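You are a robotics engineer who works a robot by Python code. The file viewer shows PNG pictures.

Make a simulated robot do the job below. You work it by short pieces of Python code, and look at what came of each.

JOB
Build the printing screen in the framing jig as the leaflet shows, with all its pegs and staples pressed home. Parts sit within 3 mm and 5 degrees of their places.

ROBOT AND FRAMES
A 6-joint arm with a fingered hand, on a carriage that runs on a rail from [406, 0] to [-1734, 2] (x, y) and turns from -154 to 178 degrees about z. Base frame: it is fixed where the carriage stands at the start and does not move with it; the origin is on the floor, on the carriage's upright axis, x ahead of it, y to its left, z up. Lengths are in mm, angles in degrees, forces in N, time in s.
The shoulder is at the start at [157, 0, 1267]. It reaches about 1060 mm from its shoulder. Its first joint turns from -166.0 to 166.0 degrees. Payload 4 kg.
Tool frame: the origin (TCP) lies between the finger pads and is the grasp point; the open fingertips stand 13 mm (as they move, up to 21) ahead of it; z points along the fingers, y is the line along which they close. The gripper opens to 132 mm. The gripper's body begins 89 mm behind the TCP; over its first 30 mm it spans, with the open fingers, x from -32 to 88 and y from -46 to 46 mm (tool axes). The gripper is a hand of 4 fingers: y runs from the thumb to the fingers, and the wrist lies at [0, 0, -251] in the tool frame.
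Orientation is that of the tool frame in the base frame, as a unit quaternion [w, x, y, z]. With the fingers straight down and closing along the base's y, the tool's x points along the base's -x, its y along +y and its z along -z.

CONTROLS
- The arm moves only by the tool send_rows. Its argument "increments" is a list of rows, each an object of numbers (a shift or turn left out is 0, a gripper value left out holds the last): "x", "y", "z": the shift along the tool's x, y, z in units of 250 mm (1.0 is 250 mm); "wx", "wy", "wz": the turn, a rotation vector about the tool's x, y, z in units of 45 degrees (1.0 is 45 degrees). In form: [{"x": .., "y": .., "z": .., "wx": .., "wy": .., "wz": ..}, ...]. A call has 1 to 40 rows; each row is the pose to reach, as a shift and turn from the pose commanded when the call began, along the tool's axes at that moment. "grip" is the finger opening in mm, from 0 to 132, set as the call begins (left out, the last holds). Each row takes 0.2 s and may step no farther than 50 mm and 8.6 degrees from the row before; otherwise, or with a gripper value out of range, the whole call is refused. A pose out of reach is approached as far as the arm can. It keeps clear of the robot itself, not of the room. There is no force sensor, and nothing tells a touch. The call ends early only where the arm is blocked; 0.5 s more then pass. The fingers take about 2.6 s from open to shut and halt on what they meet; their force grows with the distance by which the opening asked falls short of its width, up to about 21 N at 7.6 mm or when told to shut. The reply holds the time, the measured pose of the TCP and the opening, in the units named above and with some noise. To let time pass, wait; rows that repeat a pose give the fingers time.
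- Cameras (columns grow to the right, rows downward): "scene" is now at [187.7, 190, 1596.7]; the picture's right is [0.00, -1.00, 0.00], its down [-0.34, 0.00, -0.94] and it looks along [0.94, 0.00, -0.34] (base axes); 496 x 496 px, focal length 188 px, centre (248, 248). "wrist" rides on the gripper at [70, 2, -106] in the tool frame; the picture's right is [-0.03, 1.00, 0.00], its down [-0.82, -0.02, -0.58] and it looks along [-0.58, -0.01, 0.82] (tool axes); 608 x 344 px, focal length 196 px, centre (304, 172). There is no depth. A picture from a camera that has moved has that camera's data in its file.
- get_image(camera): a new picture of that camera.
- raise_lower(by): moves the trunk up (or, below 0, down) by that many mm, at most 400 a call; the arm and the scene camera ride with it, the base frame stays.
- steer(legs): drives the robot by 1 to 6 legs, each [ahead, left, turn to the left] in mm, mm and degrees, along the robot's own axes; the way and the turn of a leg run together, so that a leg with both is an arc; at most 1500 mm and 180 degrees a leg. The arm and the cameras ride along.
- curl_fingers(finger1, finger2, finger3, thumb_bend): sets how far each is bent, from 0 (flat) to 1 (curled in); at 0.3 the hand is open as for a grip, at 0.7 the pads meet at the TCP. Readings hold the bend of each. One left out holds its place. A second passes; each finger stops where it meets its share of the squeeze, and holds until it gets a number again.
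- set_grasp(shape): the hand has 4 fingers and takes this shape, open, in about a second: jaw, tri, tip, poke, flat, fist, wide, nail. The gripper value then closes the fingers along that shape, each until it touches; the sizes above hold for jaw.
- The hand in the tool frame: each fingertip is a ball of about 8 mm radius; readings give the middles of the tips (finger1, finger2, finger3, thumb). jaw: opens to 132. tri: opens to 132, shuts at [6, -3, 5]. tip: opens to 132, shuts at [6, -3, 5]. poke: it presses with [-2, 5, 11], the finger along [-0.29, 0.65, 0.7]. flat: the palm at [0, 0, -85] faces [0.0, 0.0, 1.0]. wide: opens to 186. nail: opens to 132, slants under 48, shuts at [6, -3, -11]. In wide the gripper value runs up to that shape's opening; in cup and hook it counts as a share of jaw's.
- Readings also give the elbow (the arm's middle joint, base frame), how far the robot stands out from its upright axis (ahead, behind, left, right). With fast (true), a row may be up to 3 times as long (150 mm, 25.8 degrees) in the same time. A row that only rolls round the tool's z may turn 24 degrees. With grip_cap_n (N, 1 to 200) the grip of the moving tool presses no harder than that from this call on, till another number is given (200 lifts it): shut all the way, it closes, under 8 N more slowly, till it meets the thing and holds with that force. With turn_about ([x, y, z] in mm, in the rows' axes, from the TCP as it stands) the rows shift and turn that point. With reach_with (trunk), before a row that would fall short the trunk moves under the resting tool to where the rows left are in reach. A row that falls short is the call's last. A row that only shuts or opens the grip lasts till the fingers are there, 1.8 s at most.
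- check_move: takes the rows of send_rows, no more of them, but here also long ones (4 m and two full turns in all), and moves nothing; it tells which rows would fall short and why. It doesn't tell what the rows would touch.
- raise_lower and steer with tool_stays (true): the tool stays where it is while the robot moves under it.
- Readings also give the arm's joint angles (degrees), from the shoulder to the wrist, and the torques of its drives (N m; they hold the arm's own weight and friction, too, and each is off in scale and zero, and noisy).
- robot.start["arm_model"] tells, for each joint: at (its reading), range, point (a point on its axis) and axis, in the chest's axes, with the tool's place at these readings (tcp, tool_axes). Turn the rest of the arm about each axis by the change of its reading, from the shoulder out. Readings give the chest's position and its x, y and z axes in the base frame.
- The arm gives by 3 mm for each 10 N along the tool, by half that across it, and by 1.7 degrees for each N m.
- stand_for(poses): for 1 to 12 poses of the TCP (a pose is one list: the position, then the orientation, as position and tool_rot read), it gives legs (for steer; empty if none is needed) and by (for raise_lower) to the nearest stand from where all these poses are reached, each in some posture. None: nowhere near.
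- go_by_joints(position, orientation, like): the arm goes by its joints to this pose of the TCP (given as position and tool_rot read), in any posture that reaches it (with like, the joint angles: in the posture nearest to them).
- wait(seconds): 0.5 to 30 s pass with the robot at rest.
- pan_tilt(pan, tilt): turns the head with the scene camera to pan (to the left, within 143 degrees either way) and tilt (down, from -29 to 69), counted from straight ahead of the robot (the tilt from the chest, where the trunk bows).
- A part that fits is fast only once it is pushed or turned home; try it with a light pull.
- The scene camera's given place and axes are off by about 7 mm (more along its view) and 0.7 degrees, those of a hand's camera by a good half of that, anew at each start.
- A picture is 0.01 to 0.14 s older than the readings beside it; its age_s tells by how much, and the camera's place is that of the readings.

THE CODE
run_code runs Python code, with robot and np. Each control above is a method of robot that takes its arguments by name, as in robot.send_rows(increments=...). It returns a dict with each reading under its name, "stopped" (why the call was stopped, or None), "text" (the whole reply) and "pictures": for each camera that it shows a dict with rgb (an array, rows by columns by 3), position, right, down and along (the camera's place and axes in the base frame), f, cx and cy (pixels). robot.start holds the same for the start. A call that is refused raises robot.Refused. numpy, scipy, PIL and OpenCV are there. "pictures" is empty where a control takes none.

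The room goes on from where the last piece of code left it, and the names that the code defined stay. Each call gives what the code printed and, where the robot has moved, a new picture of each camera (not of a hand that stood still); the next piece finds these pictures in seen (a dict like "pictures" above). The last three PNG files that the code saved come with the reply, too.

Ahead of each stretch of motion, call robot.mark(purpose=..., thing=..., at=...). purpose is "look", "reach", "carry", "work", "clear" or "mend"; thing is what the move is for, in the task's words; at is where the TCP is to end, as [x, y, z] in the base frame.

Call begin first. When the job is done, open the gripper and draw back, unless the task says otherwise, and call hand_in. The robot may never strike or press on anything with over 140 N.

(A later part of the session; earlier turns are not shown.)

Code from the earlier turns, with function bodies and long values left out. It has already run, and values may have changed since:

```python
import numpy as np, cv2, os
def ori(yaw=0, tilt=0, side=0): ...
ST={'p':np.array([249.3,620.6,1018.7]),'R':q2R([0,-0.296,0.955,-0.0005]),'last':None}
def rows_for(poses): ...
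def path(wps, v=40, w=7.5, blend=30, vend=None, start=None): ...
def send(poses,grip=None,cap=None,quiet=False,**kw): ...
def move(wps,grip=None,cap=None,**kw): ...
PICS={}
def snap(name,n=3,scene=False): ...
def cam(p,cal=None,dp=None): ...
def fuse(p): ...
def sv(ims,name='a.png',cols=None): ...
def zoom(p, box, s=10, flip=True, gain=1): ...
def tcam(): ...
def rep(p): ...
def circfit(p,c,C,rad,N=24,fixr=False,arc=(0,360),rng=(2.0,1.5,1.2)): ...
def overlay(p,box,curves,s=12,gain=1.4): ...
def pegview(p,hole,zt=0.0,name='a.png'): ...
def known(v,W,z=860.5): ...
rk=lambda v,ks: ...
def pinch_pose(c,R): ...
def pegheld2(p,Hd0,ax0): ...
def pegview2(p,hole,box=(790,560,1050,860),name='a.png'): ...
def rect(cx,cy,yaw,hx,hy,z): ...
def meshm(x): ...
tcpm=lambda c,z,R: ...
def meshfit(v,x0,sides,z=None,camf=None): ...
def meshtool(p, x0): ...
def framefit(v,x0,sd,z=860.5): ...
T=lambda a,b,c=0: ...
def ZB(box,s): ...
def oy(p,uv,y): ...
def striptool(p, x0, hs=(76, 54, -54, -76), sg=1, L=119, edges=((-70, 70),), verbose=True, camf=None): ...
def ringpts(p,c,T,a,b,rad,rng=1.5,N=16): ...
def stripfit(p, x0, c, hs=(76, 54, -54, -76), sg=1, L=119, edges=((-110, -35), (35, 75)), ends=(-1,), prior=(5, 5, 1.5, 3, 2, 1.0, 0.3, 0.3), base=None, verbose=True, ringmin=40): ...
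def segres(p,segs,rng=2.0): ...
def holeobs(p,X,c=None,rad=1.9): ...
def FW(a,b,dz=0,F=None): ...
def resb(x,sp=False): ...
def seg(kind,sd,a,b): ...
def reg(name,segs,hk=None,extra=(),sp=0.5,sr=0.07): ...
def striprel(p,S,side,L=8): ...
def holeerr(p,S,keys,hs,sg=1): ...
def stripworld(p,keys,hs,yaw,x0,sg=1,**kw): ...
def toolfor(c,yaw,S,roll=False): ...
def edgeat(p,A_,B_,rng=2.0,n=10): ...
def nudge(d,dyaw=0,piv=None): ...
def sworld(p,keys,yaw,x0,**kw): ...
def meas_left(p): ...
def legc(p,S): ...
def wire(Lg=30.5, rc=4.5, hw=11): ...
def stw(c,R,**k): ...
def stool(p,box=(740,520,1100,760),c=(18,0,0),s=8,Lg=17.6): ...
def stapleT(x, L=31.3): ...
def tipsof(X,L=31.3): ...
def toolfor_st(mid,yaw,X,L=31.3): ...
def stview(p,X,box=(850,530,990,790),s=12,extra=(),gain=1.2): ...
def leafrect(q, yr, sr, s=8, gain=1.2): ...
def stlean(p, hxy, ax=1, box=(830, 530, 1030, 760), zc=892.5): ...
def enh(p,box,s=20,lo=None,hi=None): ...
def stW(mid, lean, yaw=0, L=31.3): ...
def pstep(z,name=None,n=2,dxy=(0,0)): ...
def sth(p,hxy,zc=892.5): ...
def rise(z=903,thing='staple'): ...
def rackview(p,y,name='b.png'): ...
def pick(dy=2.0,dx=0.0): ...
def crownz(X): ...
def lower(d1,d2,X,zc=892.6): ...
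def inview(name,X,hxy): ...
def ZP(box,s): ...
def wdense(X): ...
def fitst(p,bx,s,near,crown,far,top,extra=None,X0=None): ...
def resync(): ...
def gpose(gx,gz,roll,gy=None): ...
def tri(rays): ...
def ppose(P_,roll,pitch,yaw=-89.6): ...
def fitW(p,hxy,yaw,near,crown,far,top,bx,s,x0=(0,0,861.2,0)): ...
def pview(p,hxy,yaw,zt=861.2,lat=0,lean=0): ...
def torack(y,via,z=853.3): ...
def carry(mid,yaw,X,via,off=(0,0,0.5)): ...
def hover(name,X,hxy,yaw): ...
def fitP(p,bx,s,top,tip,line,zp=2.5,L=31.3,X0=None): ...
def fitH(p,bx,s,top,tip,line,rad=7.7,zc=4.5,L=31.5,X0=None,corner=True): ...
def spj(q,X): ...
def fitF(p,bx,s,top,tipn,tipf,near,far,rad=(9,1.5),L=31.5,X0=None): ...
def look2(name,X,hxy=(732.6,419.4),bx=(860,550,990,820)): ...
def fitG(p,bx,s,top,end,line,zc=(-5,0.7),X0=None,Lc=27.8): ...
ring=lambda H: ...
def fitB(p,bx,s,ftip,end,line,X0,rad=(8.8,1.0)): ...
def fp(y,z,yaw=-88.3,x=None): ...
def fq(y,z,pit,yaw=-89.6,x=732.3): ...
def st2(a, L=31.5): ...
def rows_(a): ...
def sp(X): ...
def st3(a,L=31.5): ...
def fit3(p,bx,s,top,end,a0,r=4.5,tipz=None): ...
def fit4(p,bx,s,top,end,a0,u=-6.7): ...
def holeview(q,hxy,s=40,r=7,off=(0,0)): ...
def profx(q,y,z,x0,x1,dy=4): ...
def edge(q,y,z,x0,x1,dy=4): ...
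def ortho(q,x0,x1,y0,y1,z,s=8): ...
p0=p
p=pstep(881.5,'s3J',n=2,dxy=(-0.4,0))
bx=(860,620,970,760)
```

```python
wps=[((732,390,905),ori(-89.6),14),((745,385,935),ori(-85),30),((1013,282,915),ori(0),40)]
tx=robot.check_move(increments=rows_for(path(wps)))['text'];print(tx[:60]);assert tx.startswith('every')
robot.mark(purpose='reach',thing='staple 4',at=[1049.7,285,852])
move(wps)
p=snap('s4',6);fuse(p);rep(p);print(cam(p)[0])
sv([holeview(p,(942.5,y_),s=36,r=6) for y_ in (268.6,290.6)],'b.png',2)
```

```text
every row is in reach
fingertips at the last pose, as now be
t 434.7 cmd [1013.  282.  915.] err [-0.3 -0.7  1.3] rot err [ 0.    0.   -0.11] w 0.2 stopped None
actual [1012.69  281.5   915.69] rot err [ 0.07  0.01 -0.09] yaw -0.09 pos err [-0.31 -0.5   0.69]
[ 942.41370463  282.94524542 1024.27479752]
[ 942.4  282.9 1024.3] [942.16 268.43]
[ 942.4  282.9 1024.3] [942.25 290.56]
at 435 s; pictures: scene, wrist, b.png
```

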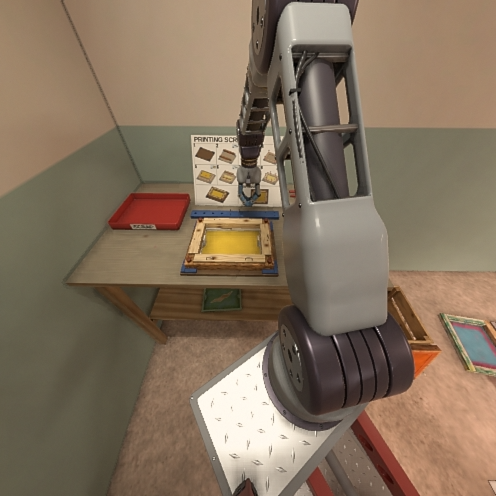

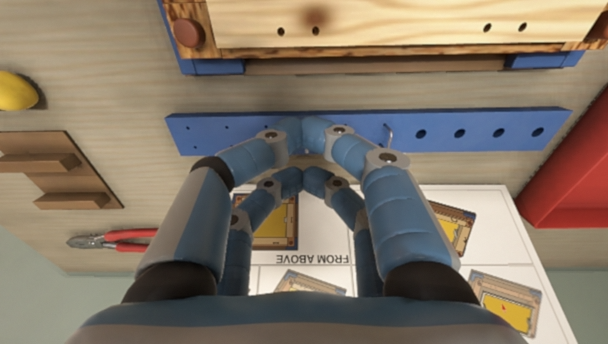

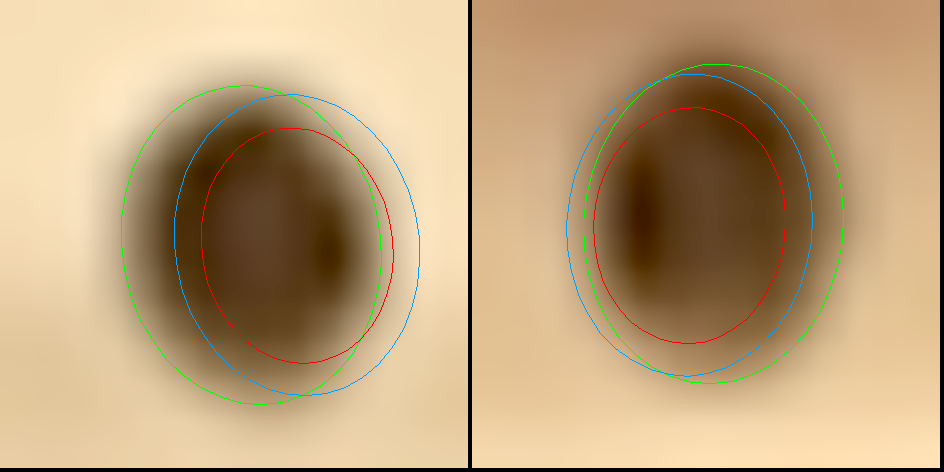

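```python
R0=ori(0);t=np.array([1049.7,285.3,851.7])
wps=[((1046,285.3,888),R0,20),((1049.7,285.3,872),R0,12),(t,R0,8)]
assert robot.check_move(increments=rows_for(path(wps)))['text'].startswith('every')
move(wps,grip=12,cap=5)
p=snap('s4a',5);fuse(p);rep(p);print(ST['last']['fingertips']);rackview(p,284.3)
```

```text
t 436.6 cmd [1049.7  285.3  851.7] err [ 0.8  0.3 -0.7] rot err [ 0.    0.   -0.23] w 10.7 stopped None
actual [1050.2   285.32  851.43] rot err [ 0.06 -0.03 -0.16] yaw -0.16 pos err [ 0.5   0.02 -0.27]
[[18.0, 13.3, 4.4], [-18.2, 13.8, 4.8], [-19.0, -14.4, 5.0], [18.9, -14.5, 5.6]]
at 437 s; pictures: scene, wrist, b.png
```

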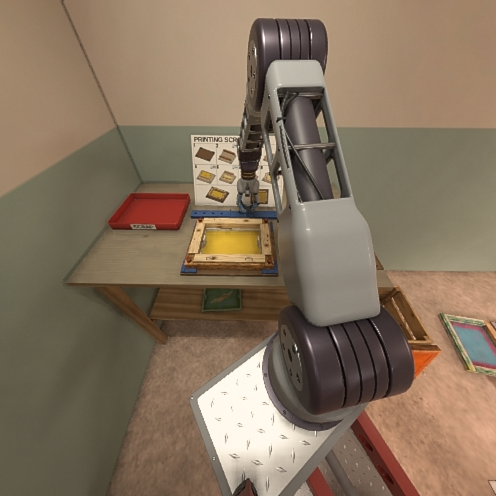

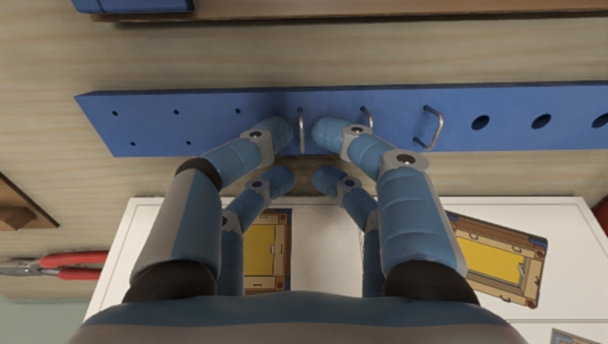

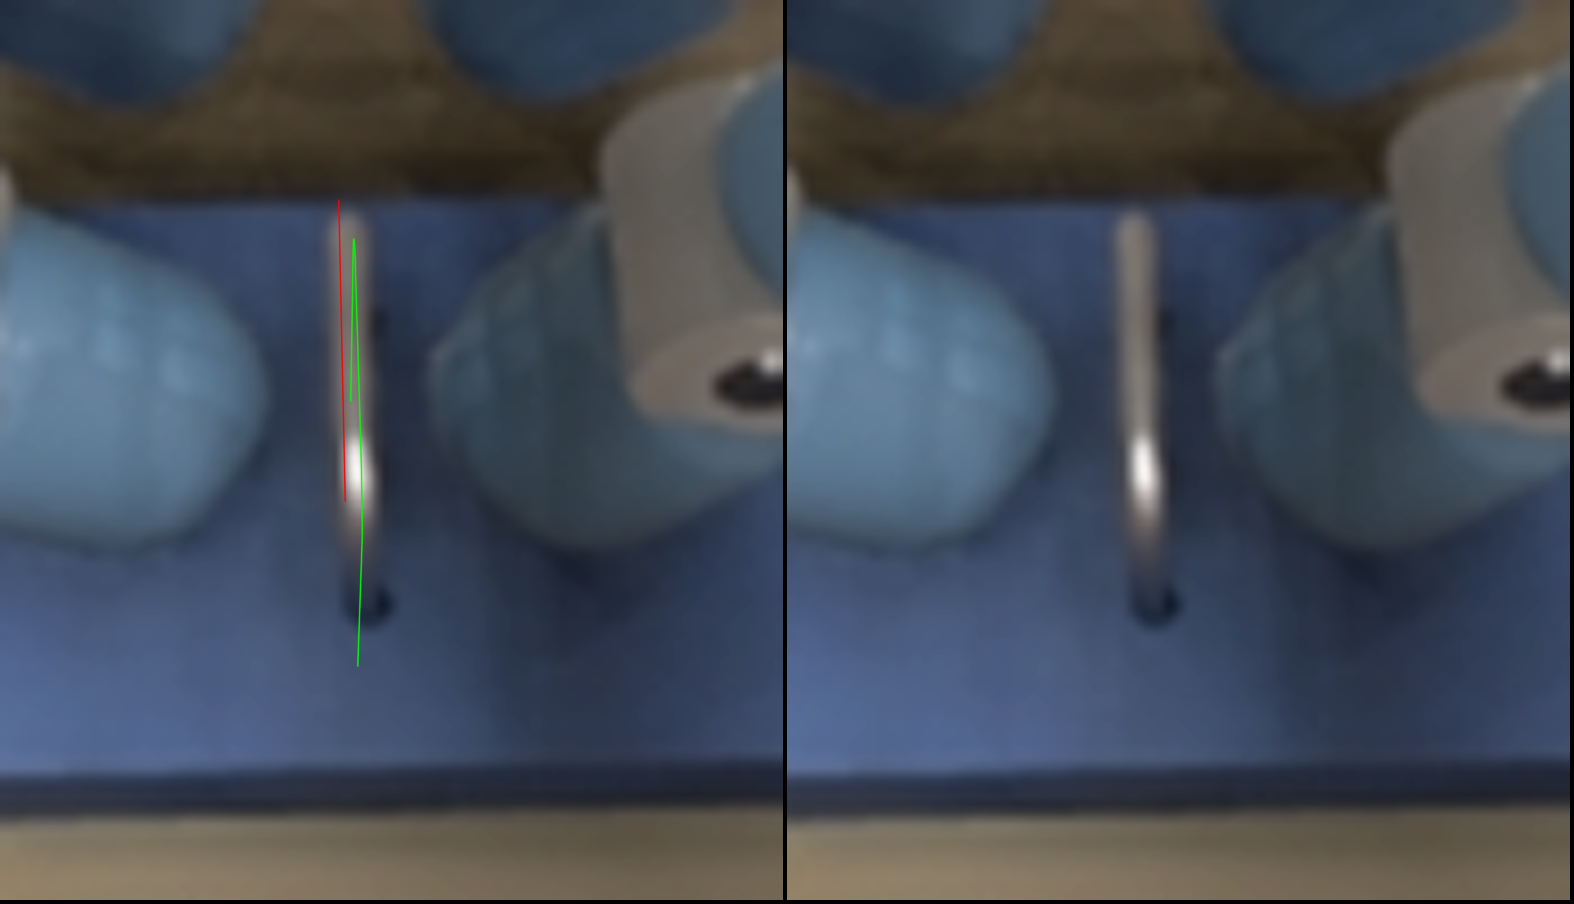

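```python
send([(ST['p'],ST['R'])]*2,grip=1.0,cap=10)
p=snap('s4b',5);fuse(p);rep(p);print(ST['last']['fingertips'],ST['last']['bend'] if 'bend' in ST['last'] else '')
bx=(860,560,990,760)
sv([zoom(PICS['s4a'],bx,12,gain=1.5),zoom(p,bx,12,gain=1.5),zoom(PICS['s3y'],bx,12,gain=1.2)],'b.png',3)
```

```text
t 437.9 cmd [1049.7  285.3  851.7] err [ 0.8  0.3 -0.5] rot err [ 0.   -0.11 -0.23] w 0.1 stopped None
actual [1050.22  285.27  851.65] rot err [ 0.07 -0.1  -0.16] yaw -0.16 pos err [ 0.52 -0.03 -0.05]
[[18.3, 2.7, 4.2], [-18.0, 5.0, 4.5], [-17.6, -4.9, 4.9], [19.8, -2.6, 5.0]] [0.72, 0.71, 0.71, 0.7]
at 438 s; pictures: scene, wrist, b.png
```

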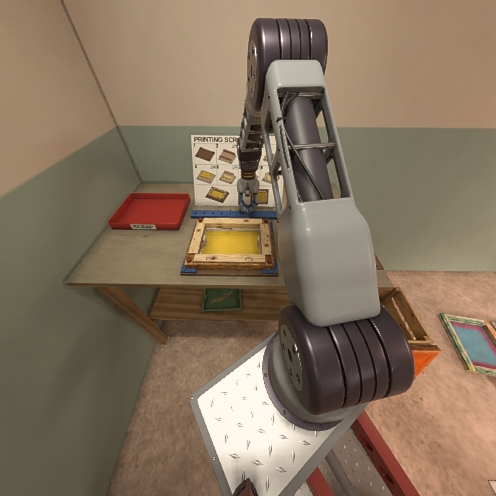

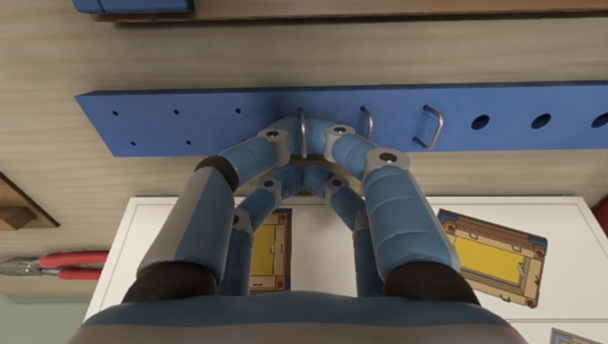

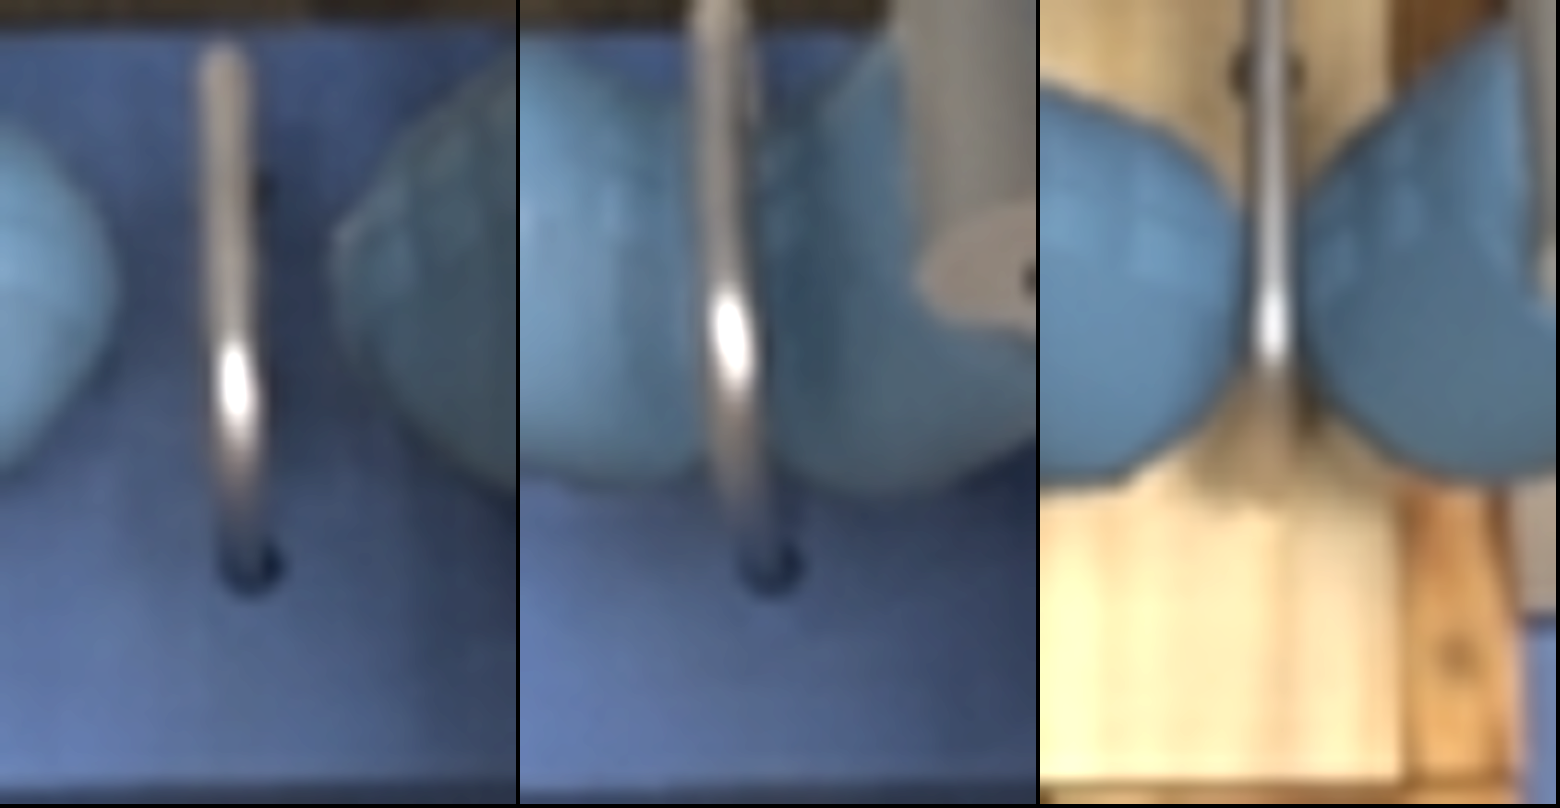

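```python
r=robot.curl_fingers(finger1=0.694,thumb_bend=0.698);ST['last']=r
print(r['clock'],r['bend'],r['fingertips'],r['gripper_width'])
p=snap('s4c',5);fuse(p);rep(p)
sv([zoom(PICS['s4a'],bx,12,gain=1.5),zoom(p,bx,12,gain=1.5),zoom(PICS['s3y'],bx,12,gain=1.2)],'b.png',3)
```

```text
439.0 [0.69, 0.71, 0.71, 0.68] [[17.8, 8.8, 5.3], [-18.0, 5.0, 4.5], [-17.6, -4.9, 4.9], [18.9, -10.3, 4.6]] 4.6
actual [1050.22  285.27  851.69] rot err [ 0.07 -0.1  -0.16] yaw -0.16 pos err [ 0.52 -0.03 -0.01]
at 439 s; pictures: scene, wrist, b.png
```

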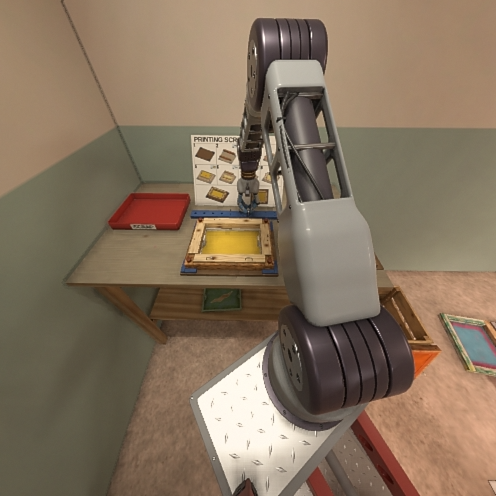

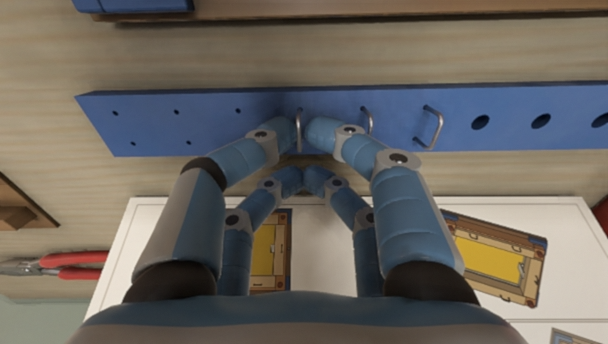

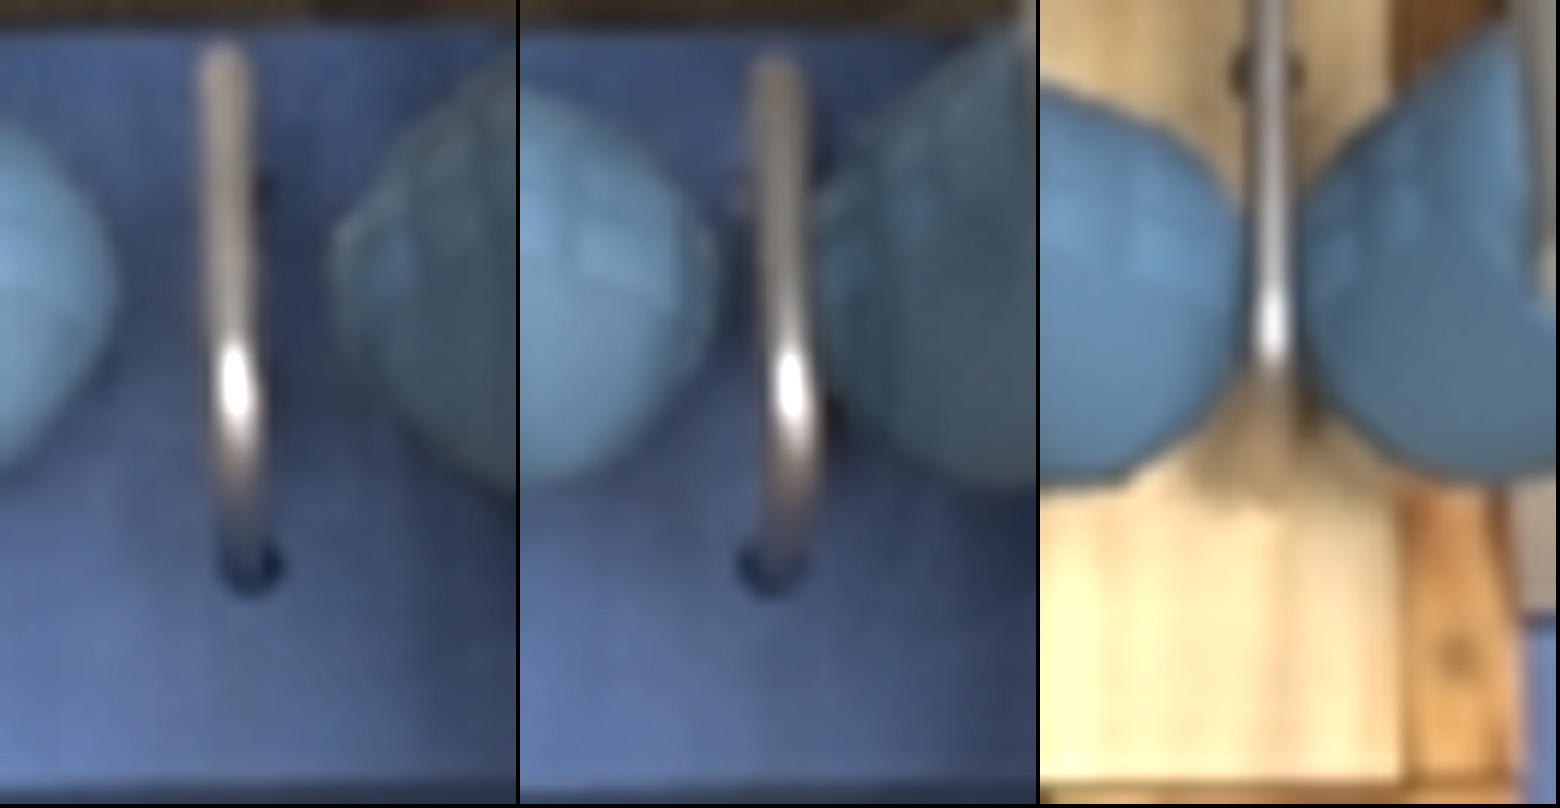

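```python
r=robot.curl_fingers(finger1=0.707,thumb_bend=0.706);ST['last']=r
print(r['clock'],r['bend'],r['fingertips'],r['gripper_width'])
p=snap('s4d',5);fuse(p);rep(p)
sv([zoom(PICS['s4c'],bx,12,gain=1.5),zoom(p,bx,12,gain=1.5),zoom(PICS['s3y'],bx,12,gain=1.2)],'b.png',3)
```

```text
439.9 [0.7, 0.71, 0.71, 0.69] [[18.3, 7.5, 4.8], [-18.0, 5.0, 4.5], [-17.6, -4.9, 4.9], [19.0, -8.2, 4.6]] 1.0
actual [1050.22  285.27  851.64] rot err [ 0.07 -0.1  -0.16] yaw -0.16 pos err [ 0.52 -0.03 -0.06]
at 440 s; pictures: scene, wrist, b.png
```

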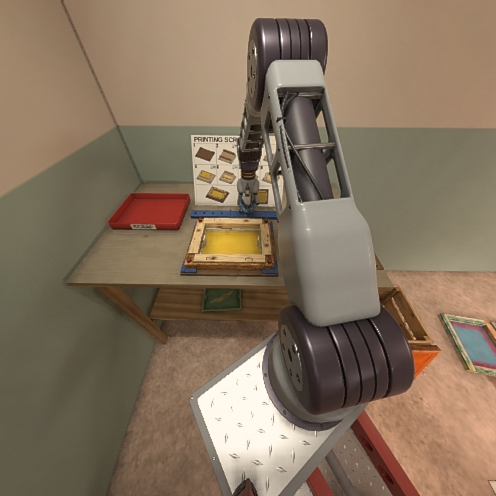

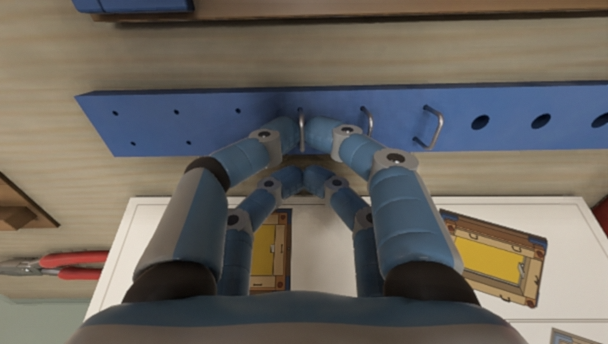

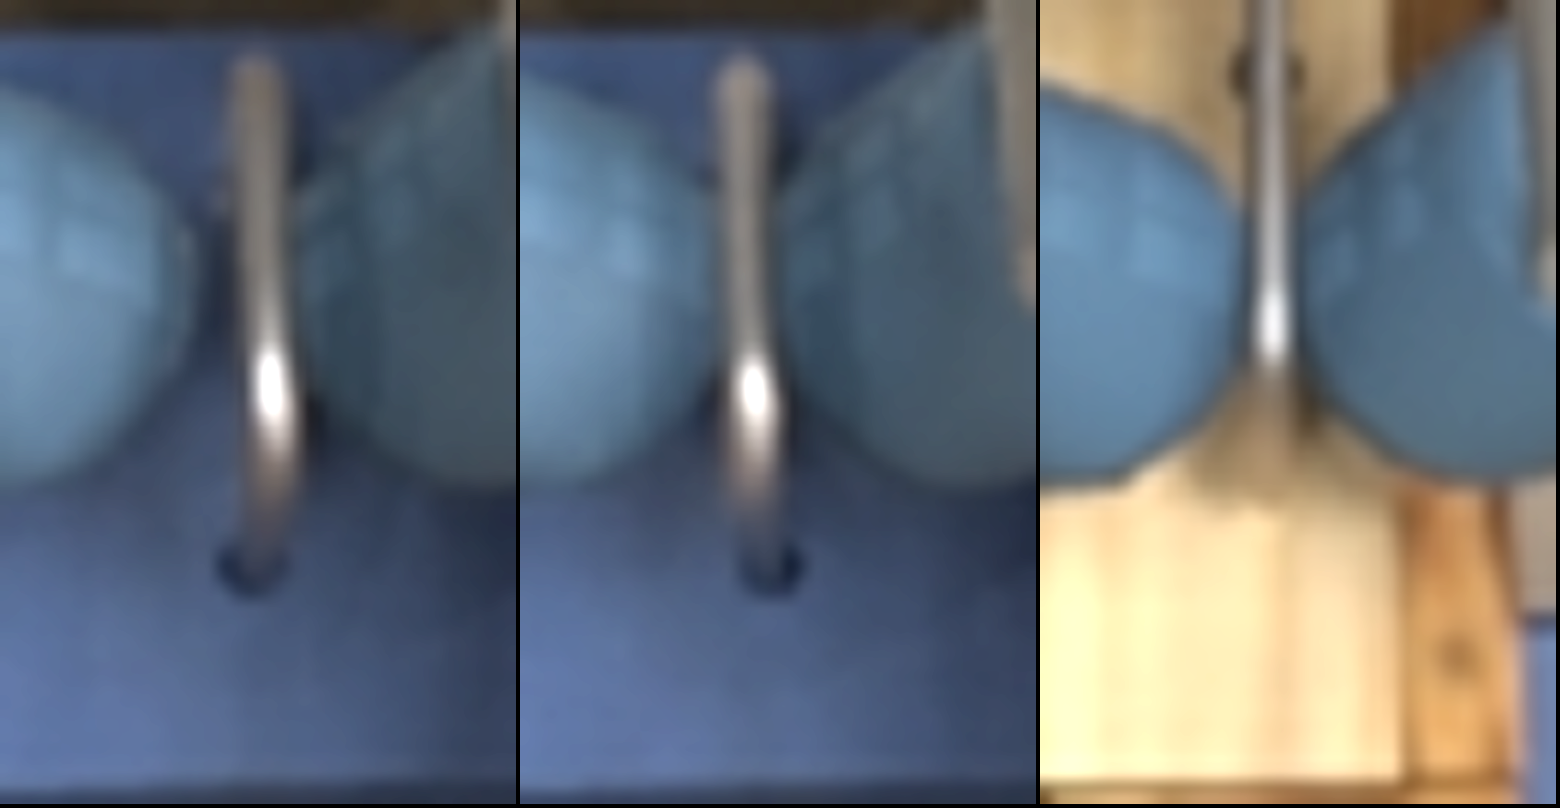

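```python
t=ST['p'].copy();R0=ST['R']
robot.mark(purpose='carry',thing='staple 4',at=[942.5,261.5,905])
move([(t+[-0.3,0,12],R0,4.5),(t+[-0.3,0,24],R0,7)])
p=snap('s4e',5);fuse(p);rep(p)
bx=(860,550,990,780)
X=np.array([18.6,-0.6,0.2,0,0,0])
sv([overlay(p,bx,[(tcam(),stapleT(X,27.8),(0,255,0))],12,1.5),zoom(p,bx,12,gain=1.5),enh(p,(880,660,970,780),18)],'b.png',3)
```

```text
t 441.4 cmd [1049.4  285.3  875.7] err [ 0.7  0.5 -0.1] rot err [ 0.   -0.11 -0.23] w 1.0 stopped None
actual [1049.98  286.23  875.32] rot err [ 0.02 -0.07 -0.12] yaw -0.12 pos err [ 0.58  0.93 -0.38]
at 441 s; pictures: scene, wrist, b.png
```

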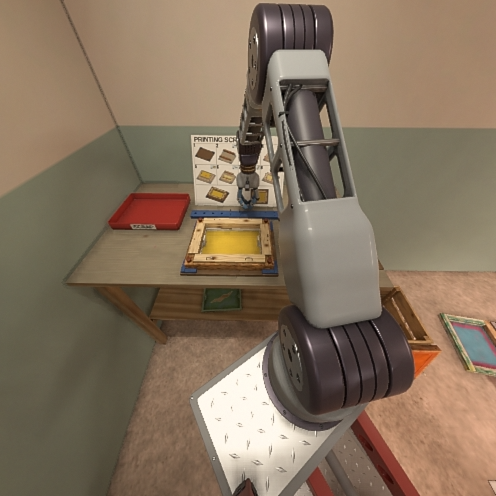

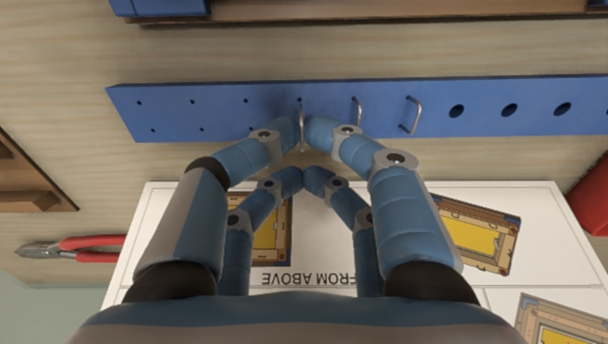

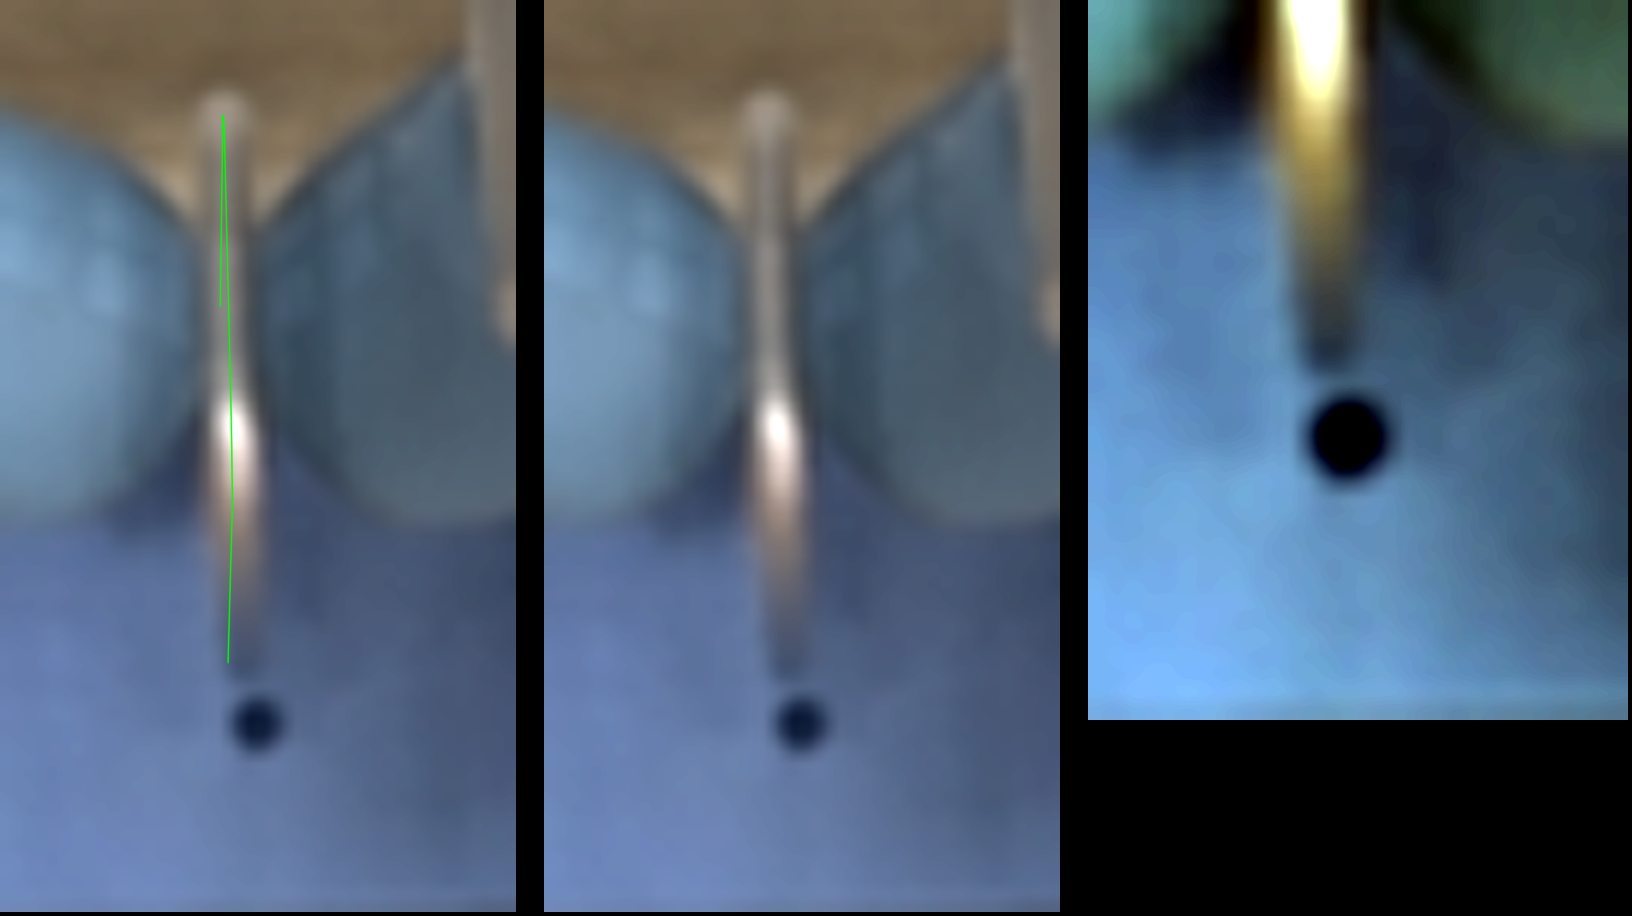

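```python
X=np.array([18.6,-0.7,0.2,0,0,1.3]);print(tipsof(X))
tt=np.array([943.3,260.4,904.8]);RR=ori(-90.2)
wps=[((1047,285,903),ori(0),14),((1036,283,915),ori(-8),16),(tt+[0,0,10],RR,22),(tt,RR,5)]
assert robot.check_move(increments=rows_for(path(wps,w=6.5)))['text'].startswith('every')
move(wps,w=6.5)
p,H=hover('s4f',X,(942.3,290.5),-90)
```

```text
(array([29.6       , -1.41011354, 31.49194367]), array([ 7.6       , -1.41011354, 31.49194367]))
t 445.5 cmd [943.3 260.4 904.8] err [ 0.   0.4 -0.6] rot err [-0.08 -0.08  0.12] w 1.0 stopped None
actual [944.06 261.17 905.  ] rot err [-0.08 -0.18  0.21] yaw -89.99 pos err [0.76 0.77 0.2 ]
hole (array([942.3 , 291.97,   2.24]), 24, 0.12)
tips [942.75 290.72 873.46] [942.75 268.72 873.49]
at 446 s; pictures: scene, wrist, b.png
```

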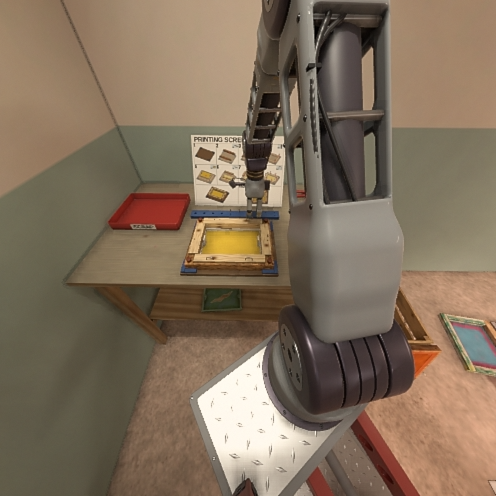

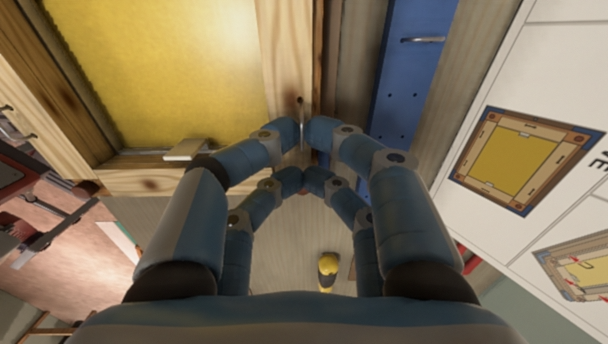

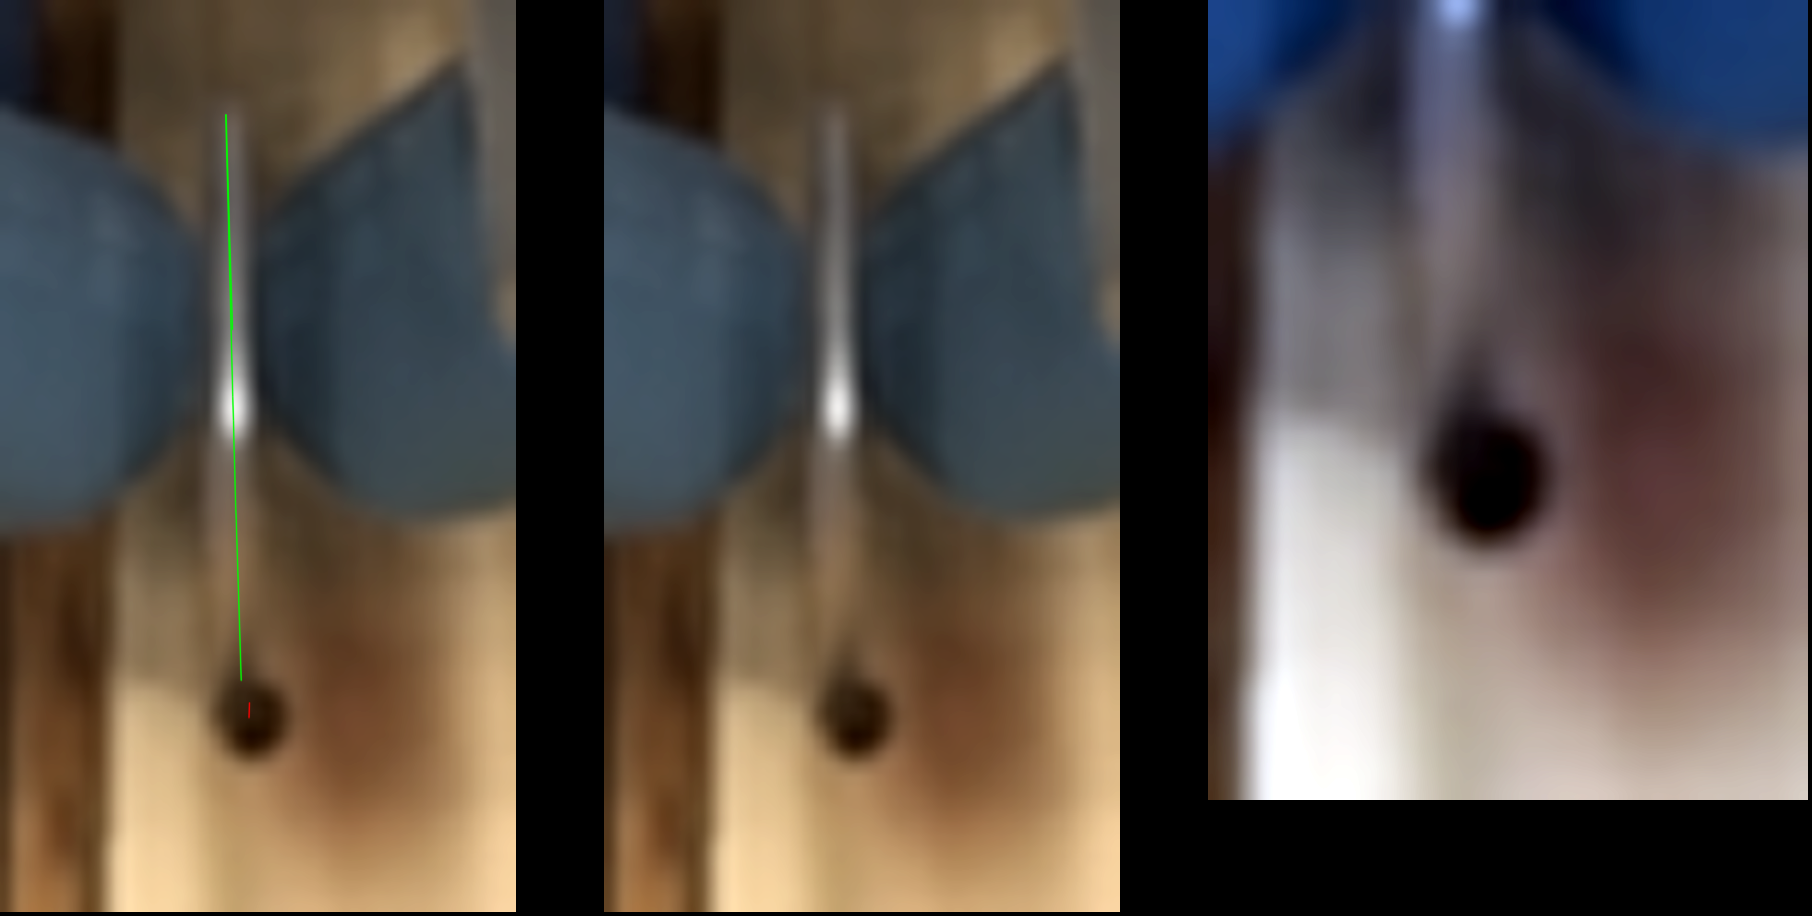

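```python
p0=ST['p'].copy();R0=ST['R'];d=np.array([-1.1,0.7,0])
c=p0+d+[0,0,-13.6]
move([(p0+d+[0,0,-1],R0,1.5),(p0+d+[0,0,-7],R0,3),(c,R0,3)])
p=snap('s4g',5);fuse(p);rep(p);pview(p,(942.3,290.8),-90,lat=-0.4,lean=0)
```

```text
t 447.2 cmd [942.2 261.1 891.2] err [0.8 0.  1.1] rot err [-0.08 -0.08  0.2 ] w 0.9 stopped None
actual [943.41 261.4  892.18] rot err [-0.06 -0.13  0.28] yaw -89.92 pos err [1.21 0.3  0.98]
hole [942.82 291.23] pinch along,lat 0.83 0.58 z 887.2
at 447 s; pictures: scene, wrist, b.png
```

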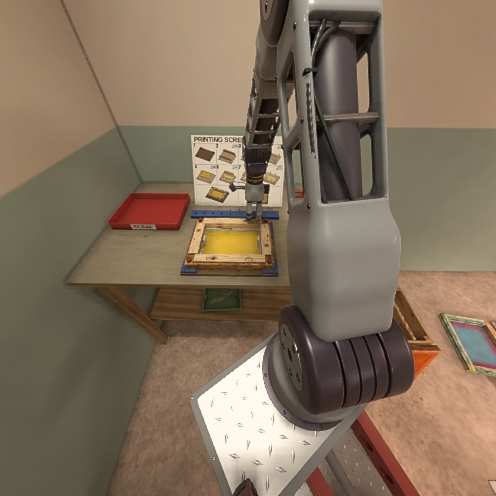

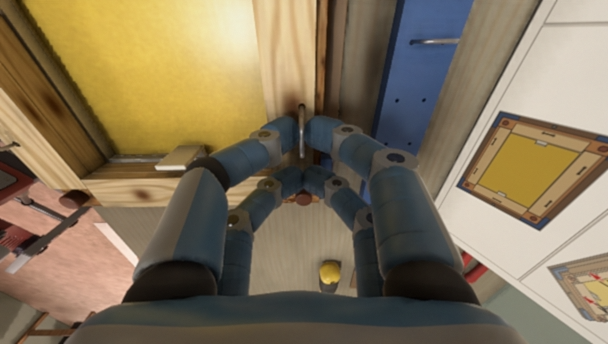

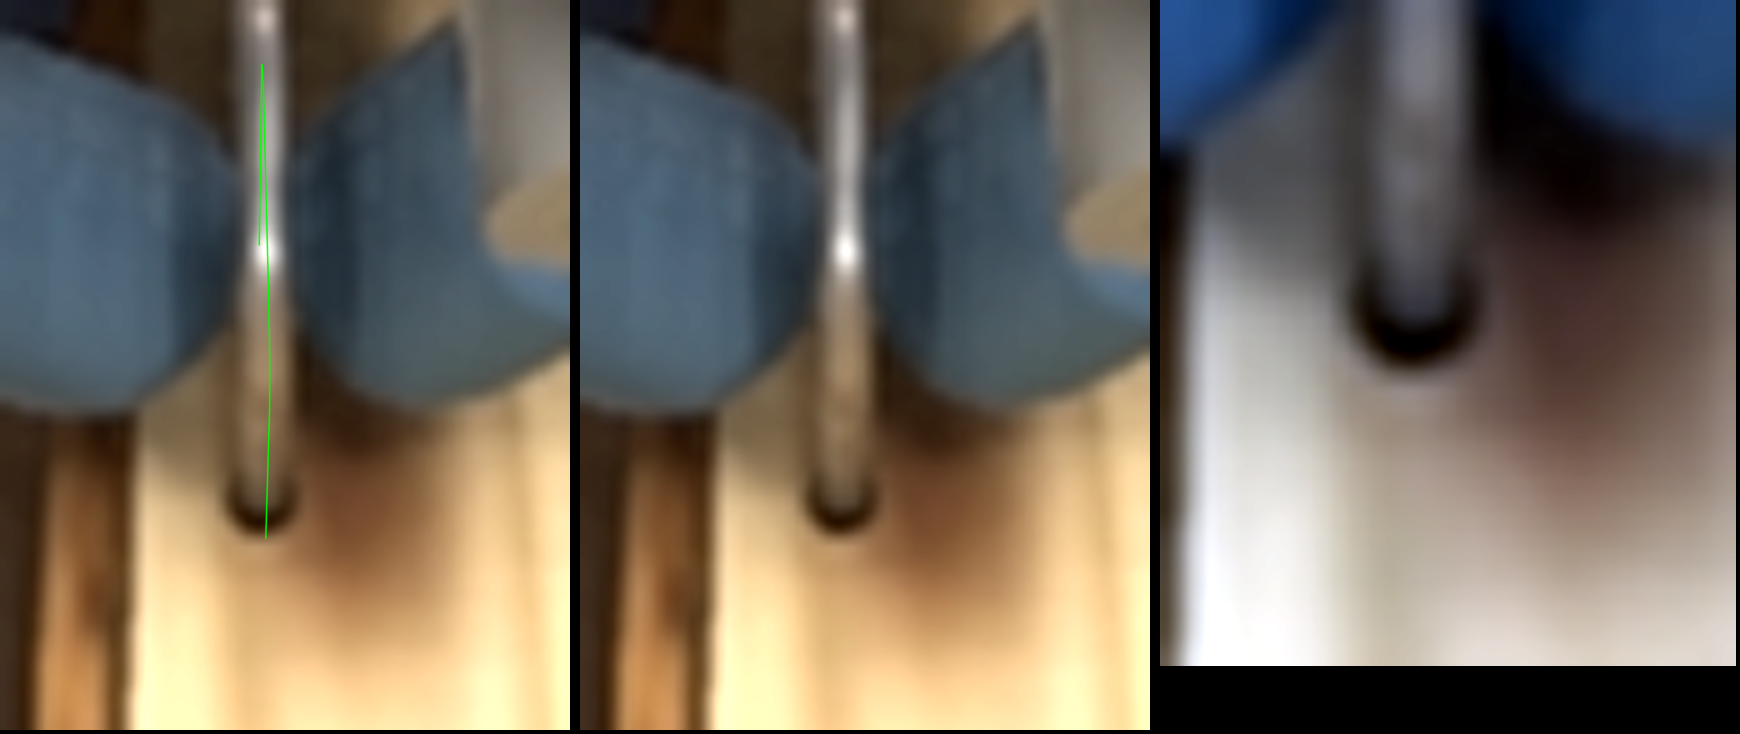

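```python
robot.mark(purpose='mend',thing='staple 4',at=[942.3,262.4,891])
p0=ST['p'].copy()
ps=[(p0+v,R0) for v in np.array([(0,0.2,3),(0,0.3,6),(0,0.4,7.6),(0,1.0,7.8),(0,1.4,7.6),(0,1.5,6),(0,1.5,4),(0,1.4,2),(0,1.3,0)])]
send(ps)
p=snap('s4h',5);fuse(p);rep(p);pview(p,(942.3,290.8),-90,lat=-0.4,lean=0)
```

```text
t 449.3 cmd [942.2 262.4 891.2] err [ 1.2  0.4 -0.5] rot err [-0.08 -0.08  0.2 ] w 0.9 stopped None
actual [943.04 263.34 890.65] rot err [-0.12 -0.14  0.25] yaw -89.95 pos err [ 0.84  0.94 -0.55]
hole [942.85 291.94] pinch along,lat -0.39 0.19 z 885.6
at 449 s; pictures: scene, wrist, b.png
```

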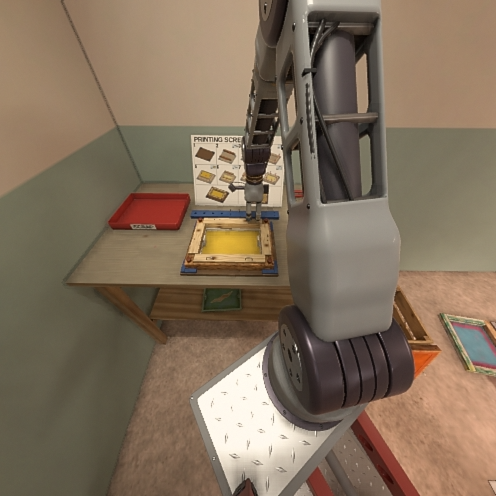

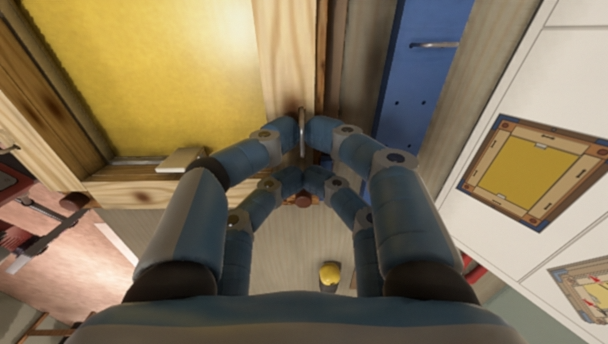

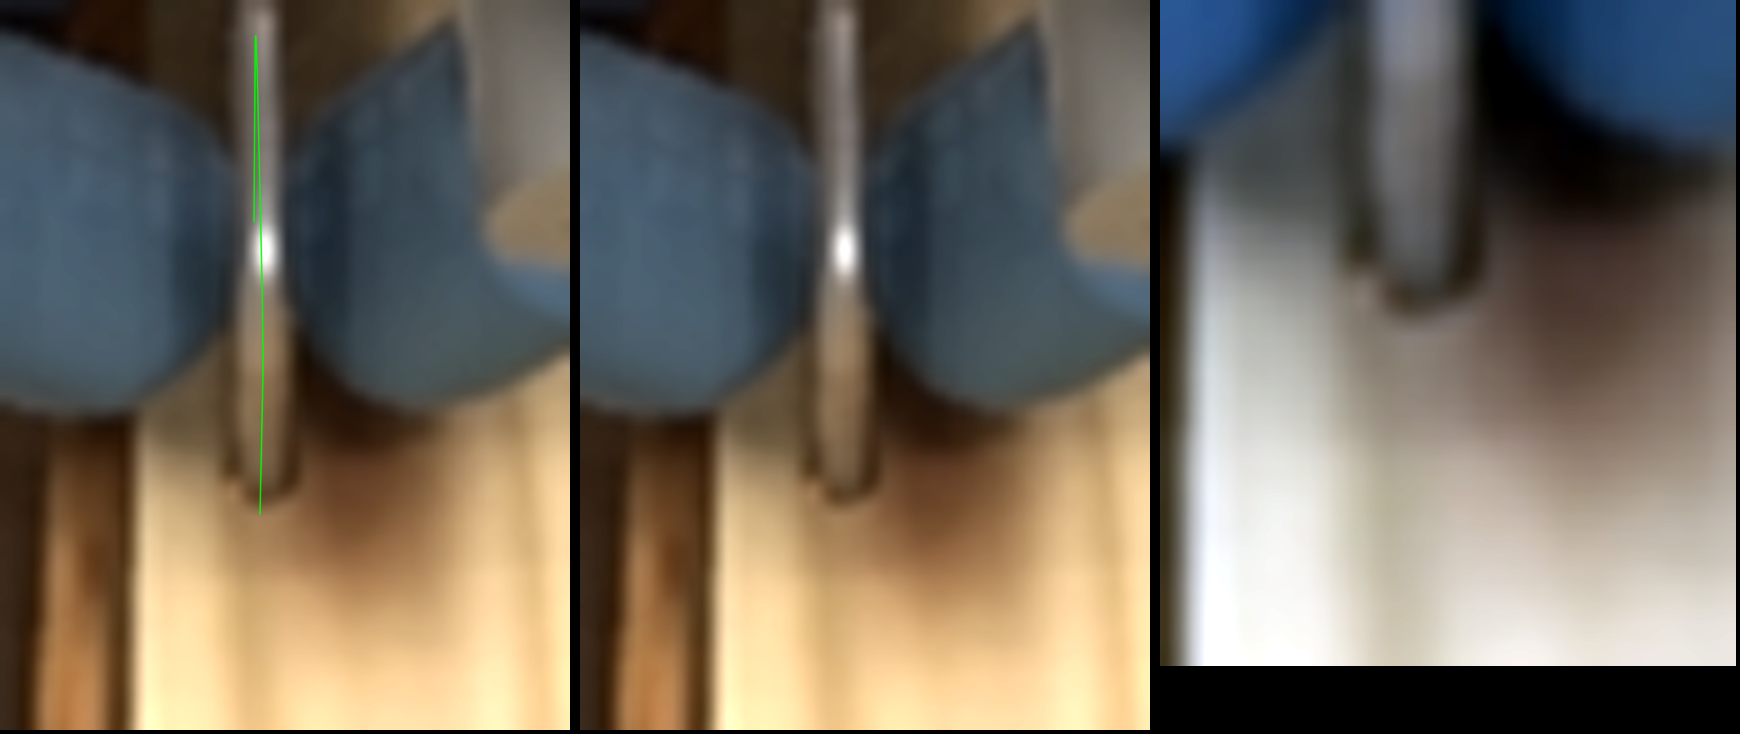

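```python
p0=ST['p'].copy()
ps=[(p0+v,R0) for v in np.array([(0,0,3),(0,0,6),(0.1,-0.1,7.4),(0.2,-0.5,7.4),(0.2,-0.7,6.6),(0.2,-0.7,5.4),(0.2,-0.7,4),(0.2,-0.7,2),(0.2,-0.7,0)])]
send(ps)
p=snap('s4i',5);fuse(p);rep(p);pview(p,(942.3,290.8),-90,lat=-0.4,lean=0)
```

```text
t 451.6 cmd [942.4 261.7 891.2] err [0.  0.  0.1] rot err [-0.08 -0.08  0.2 ] w 1.7 stopped None
actual [942.4  261.73 891.42] rot err [-0.1  -0.14  0.29] yaw -89.91 pos err [-0.    0.03  0.22]
hole [941.63 291.07] pinch along,lat 0.35 0.75 z 886.4
at 452 s; pictures: scene, wrist, b.png
```

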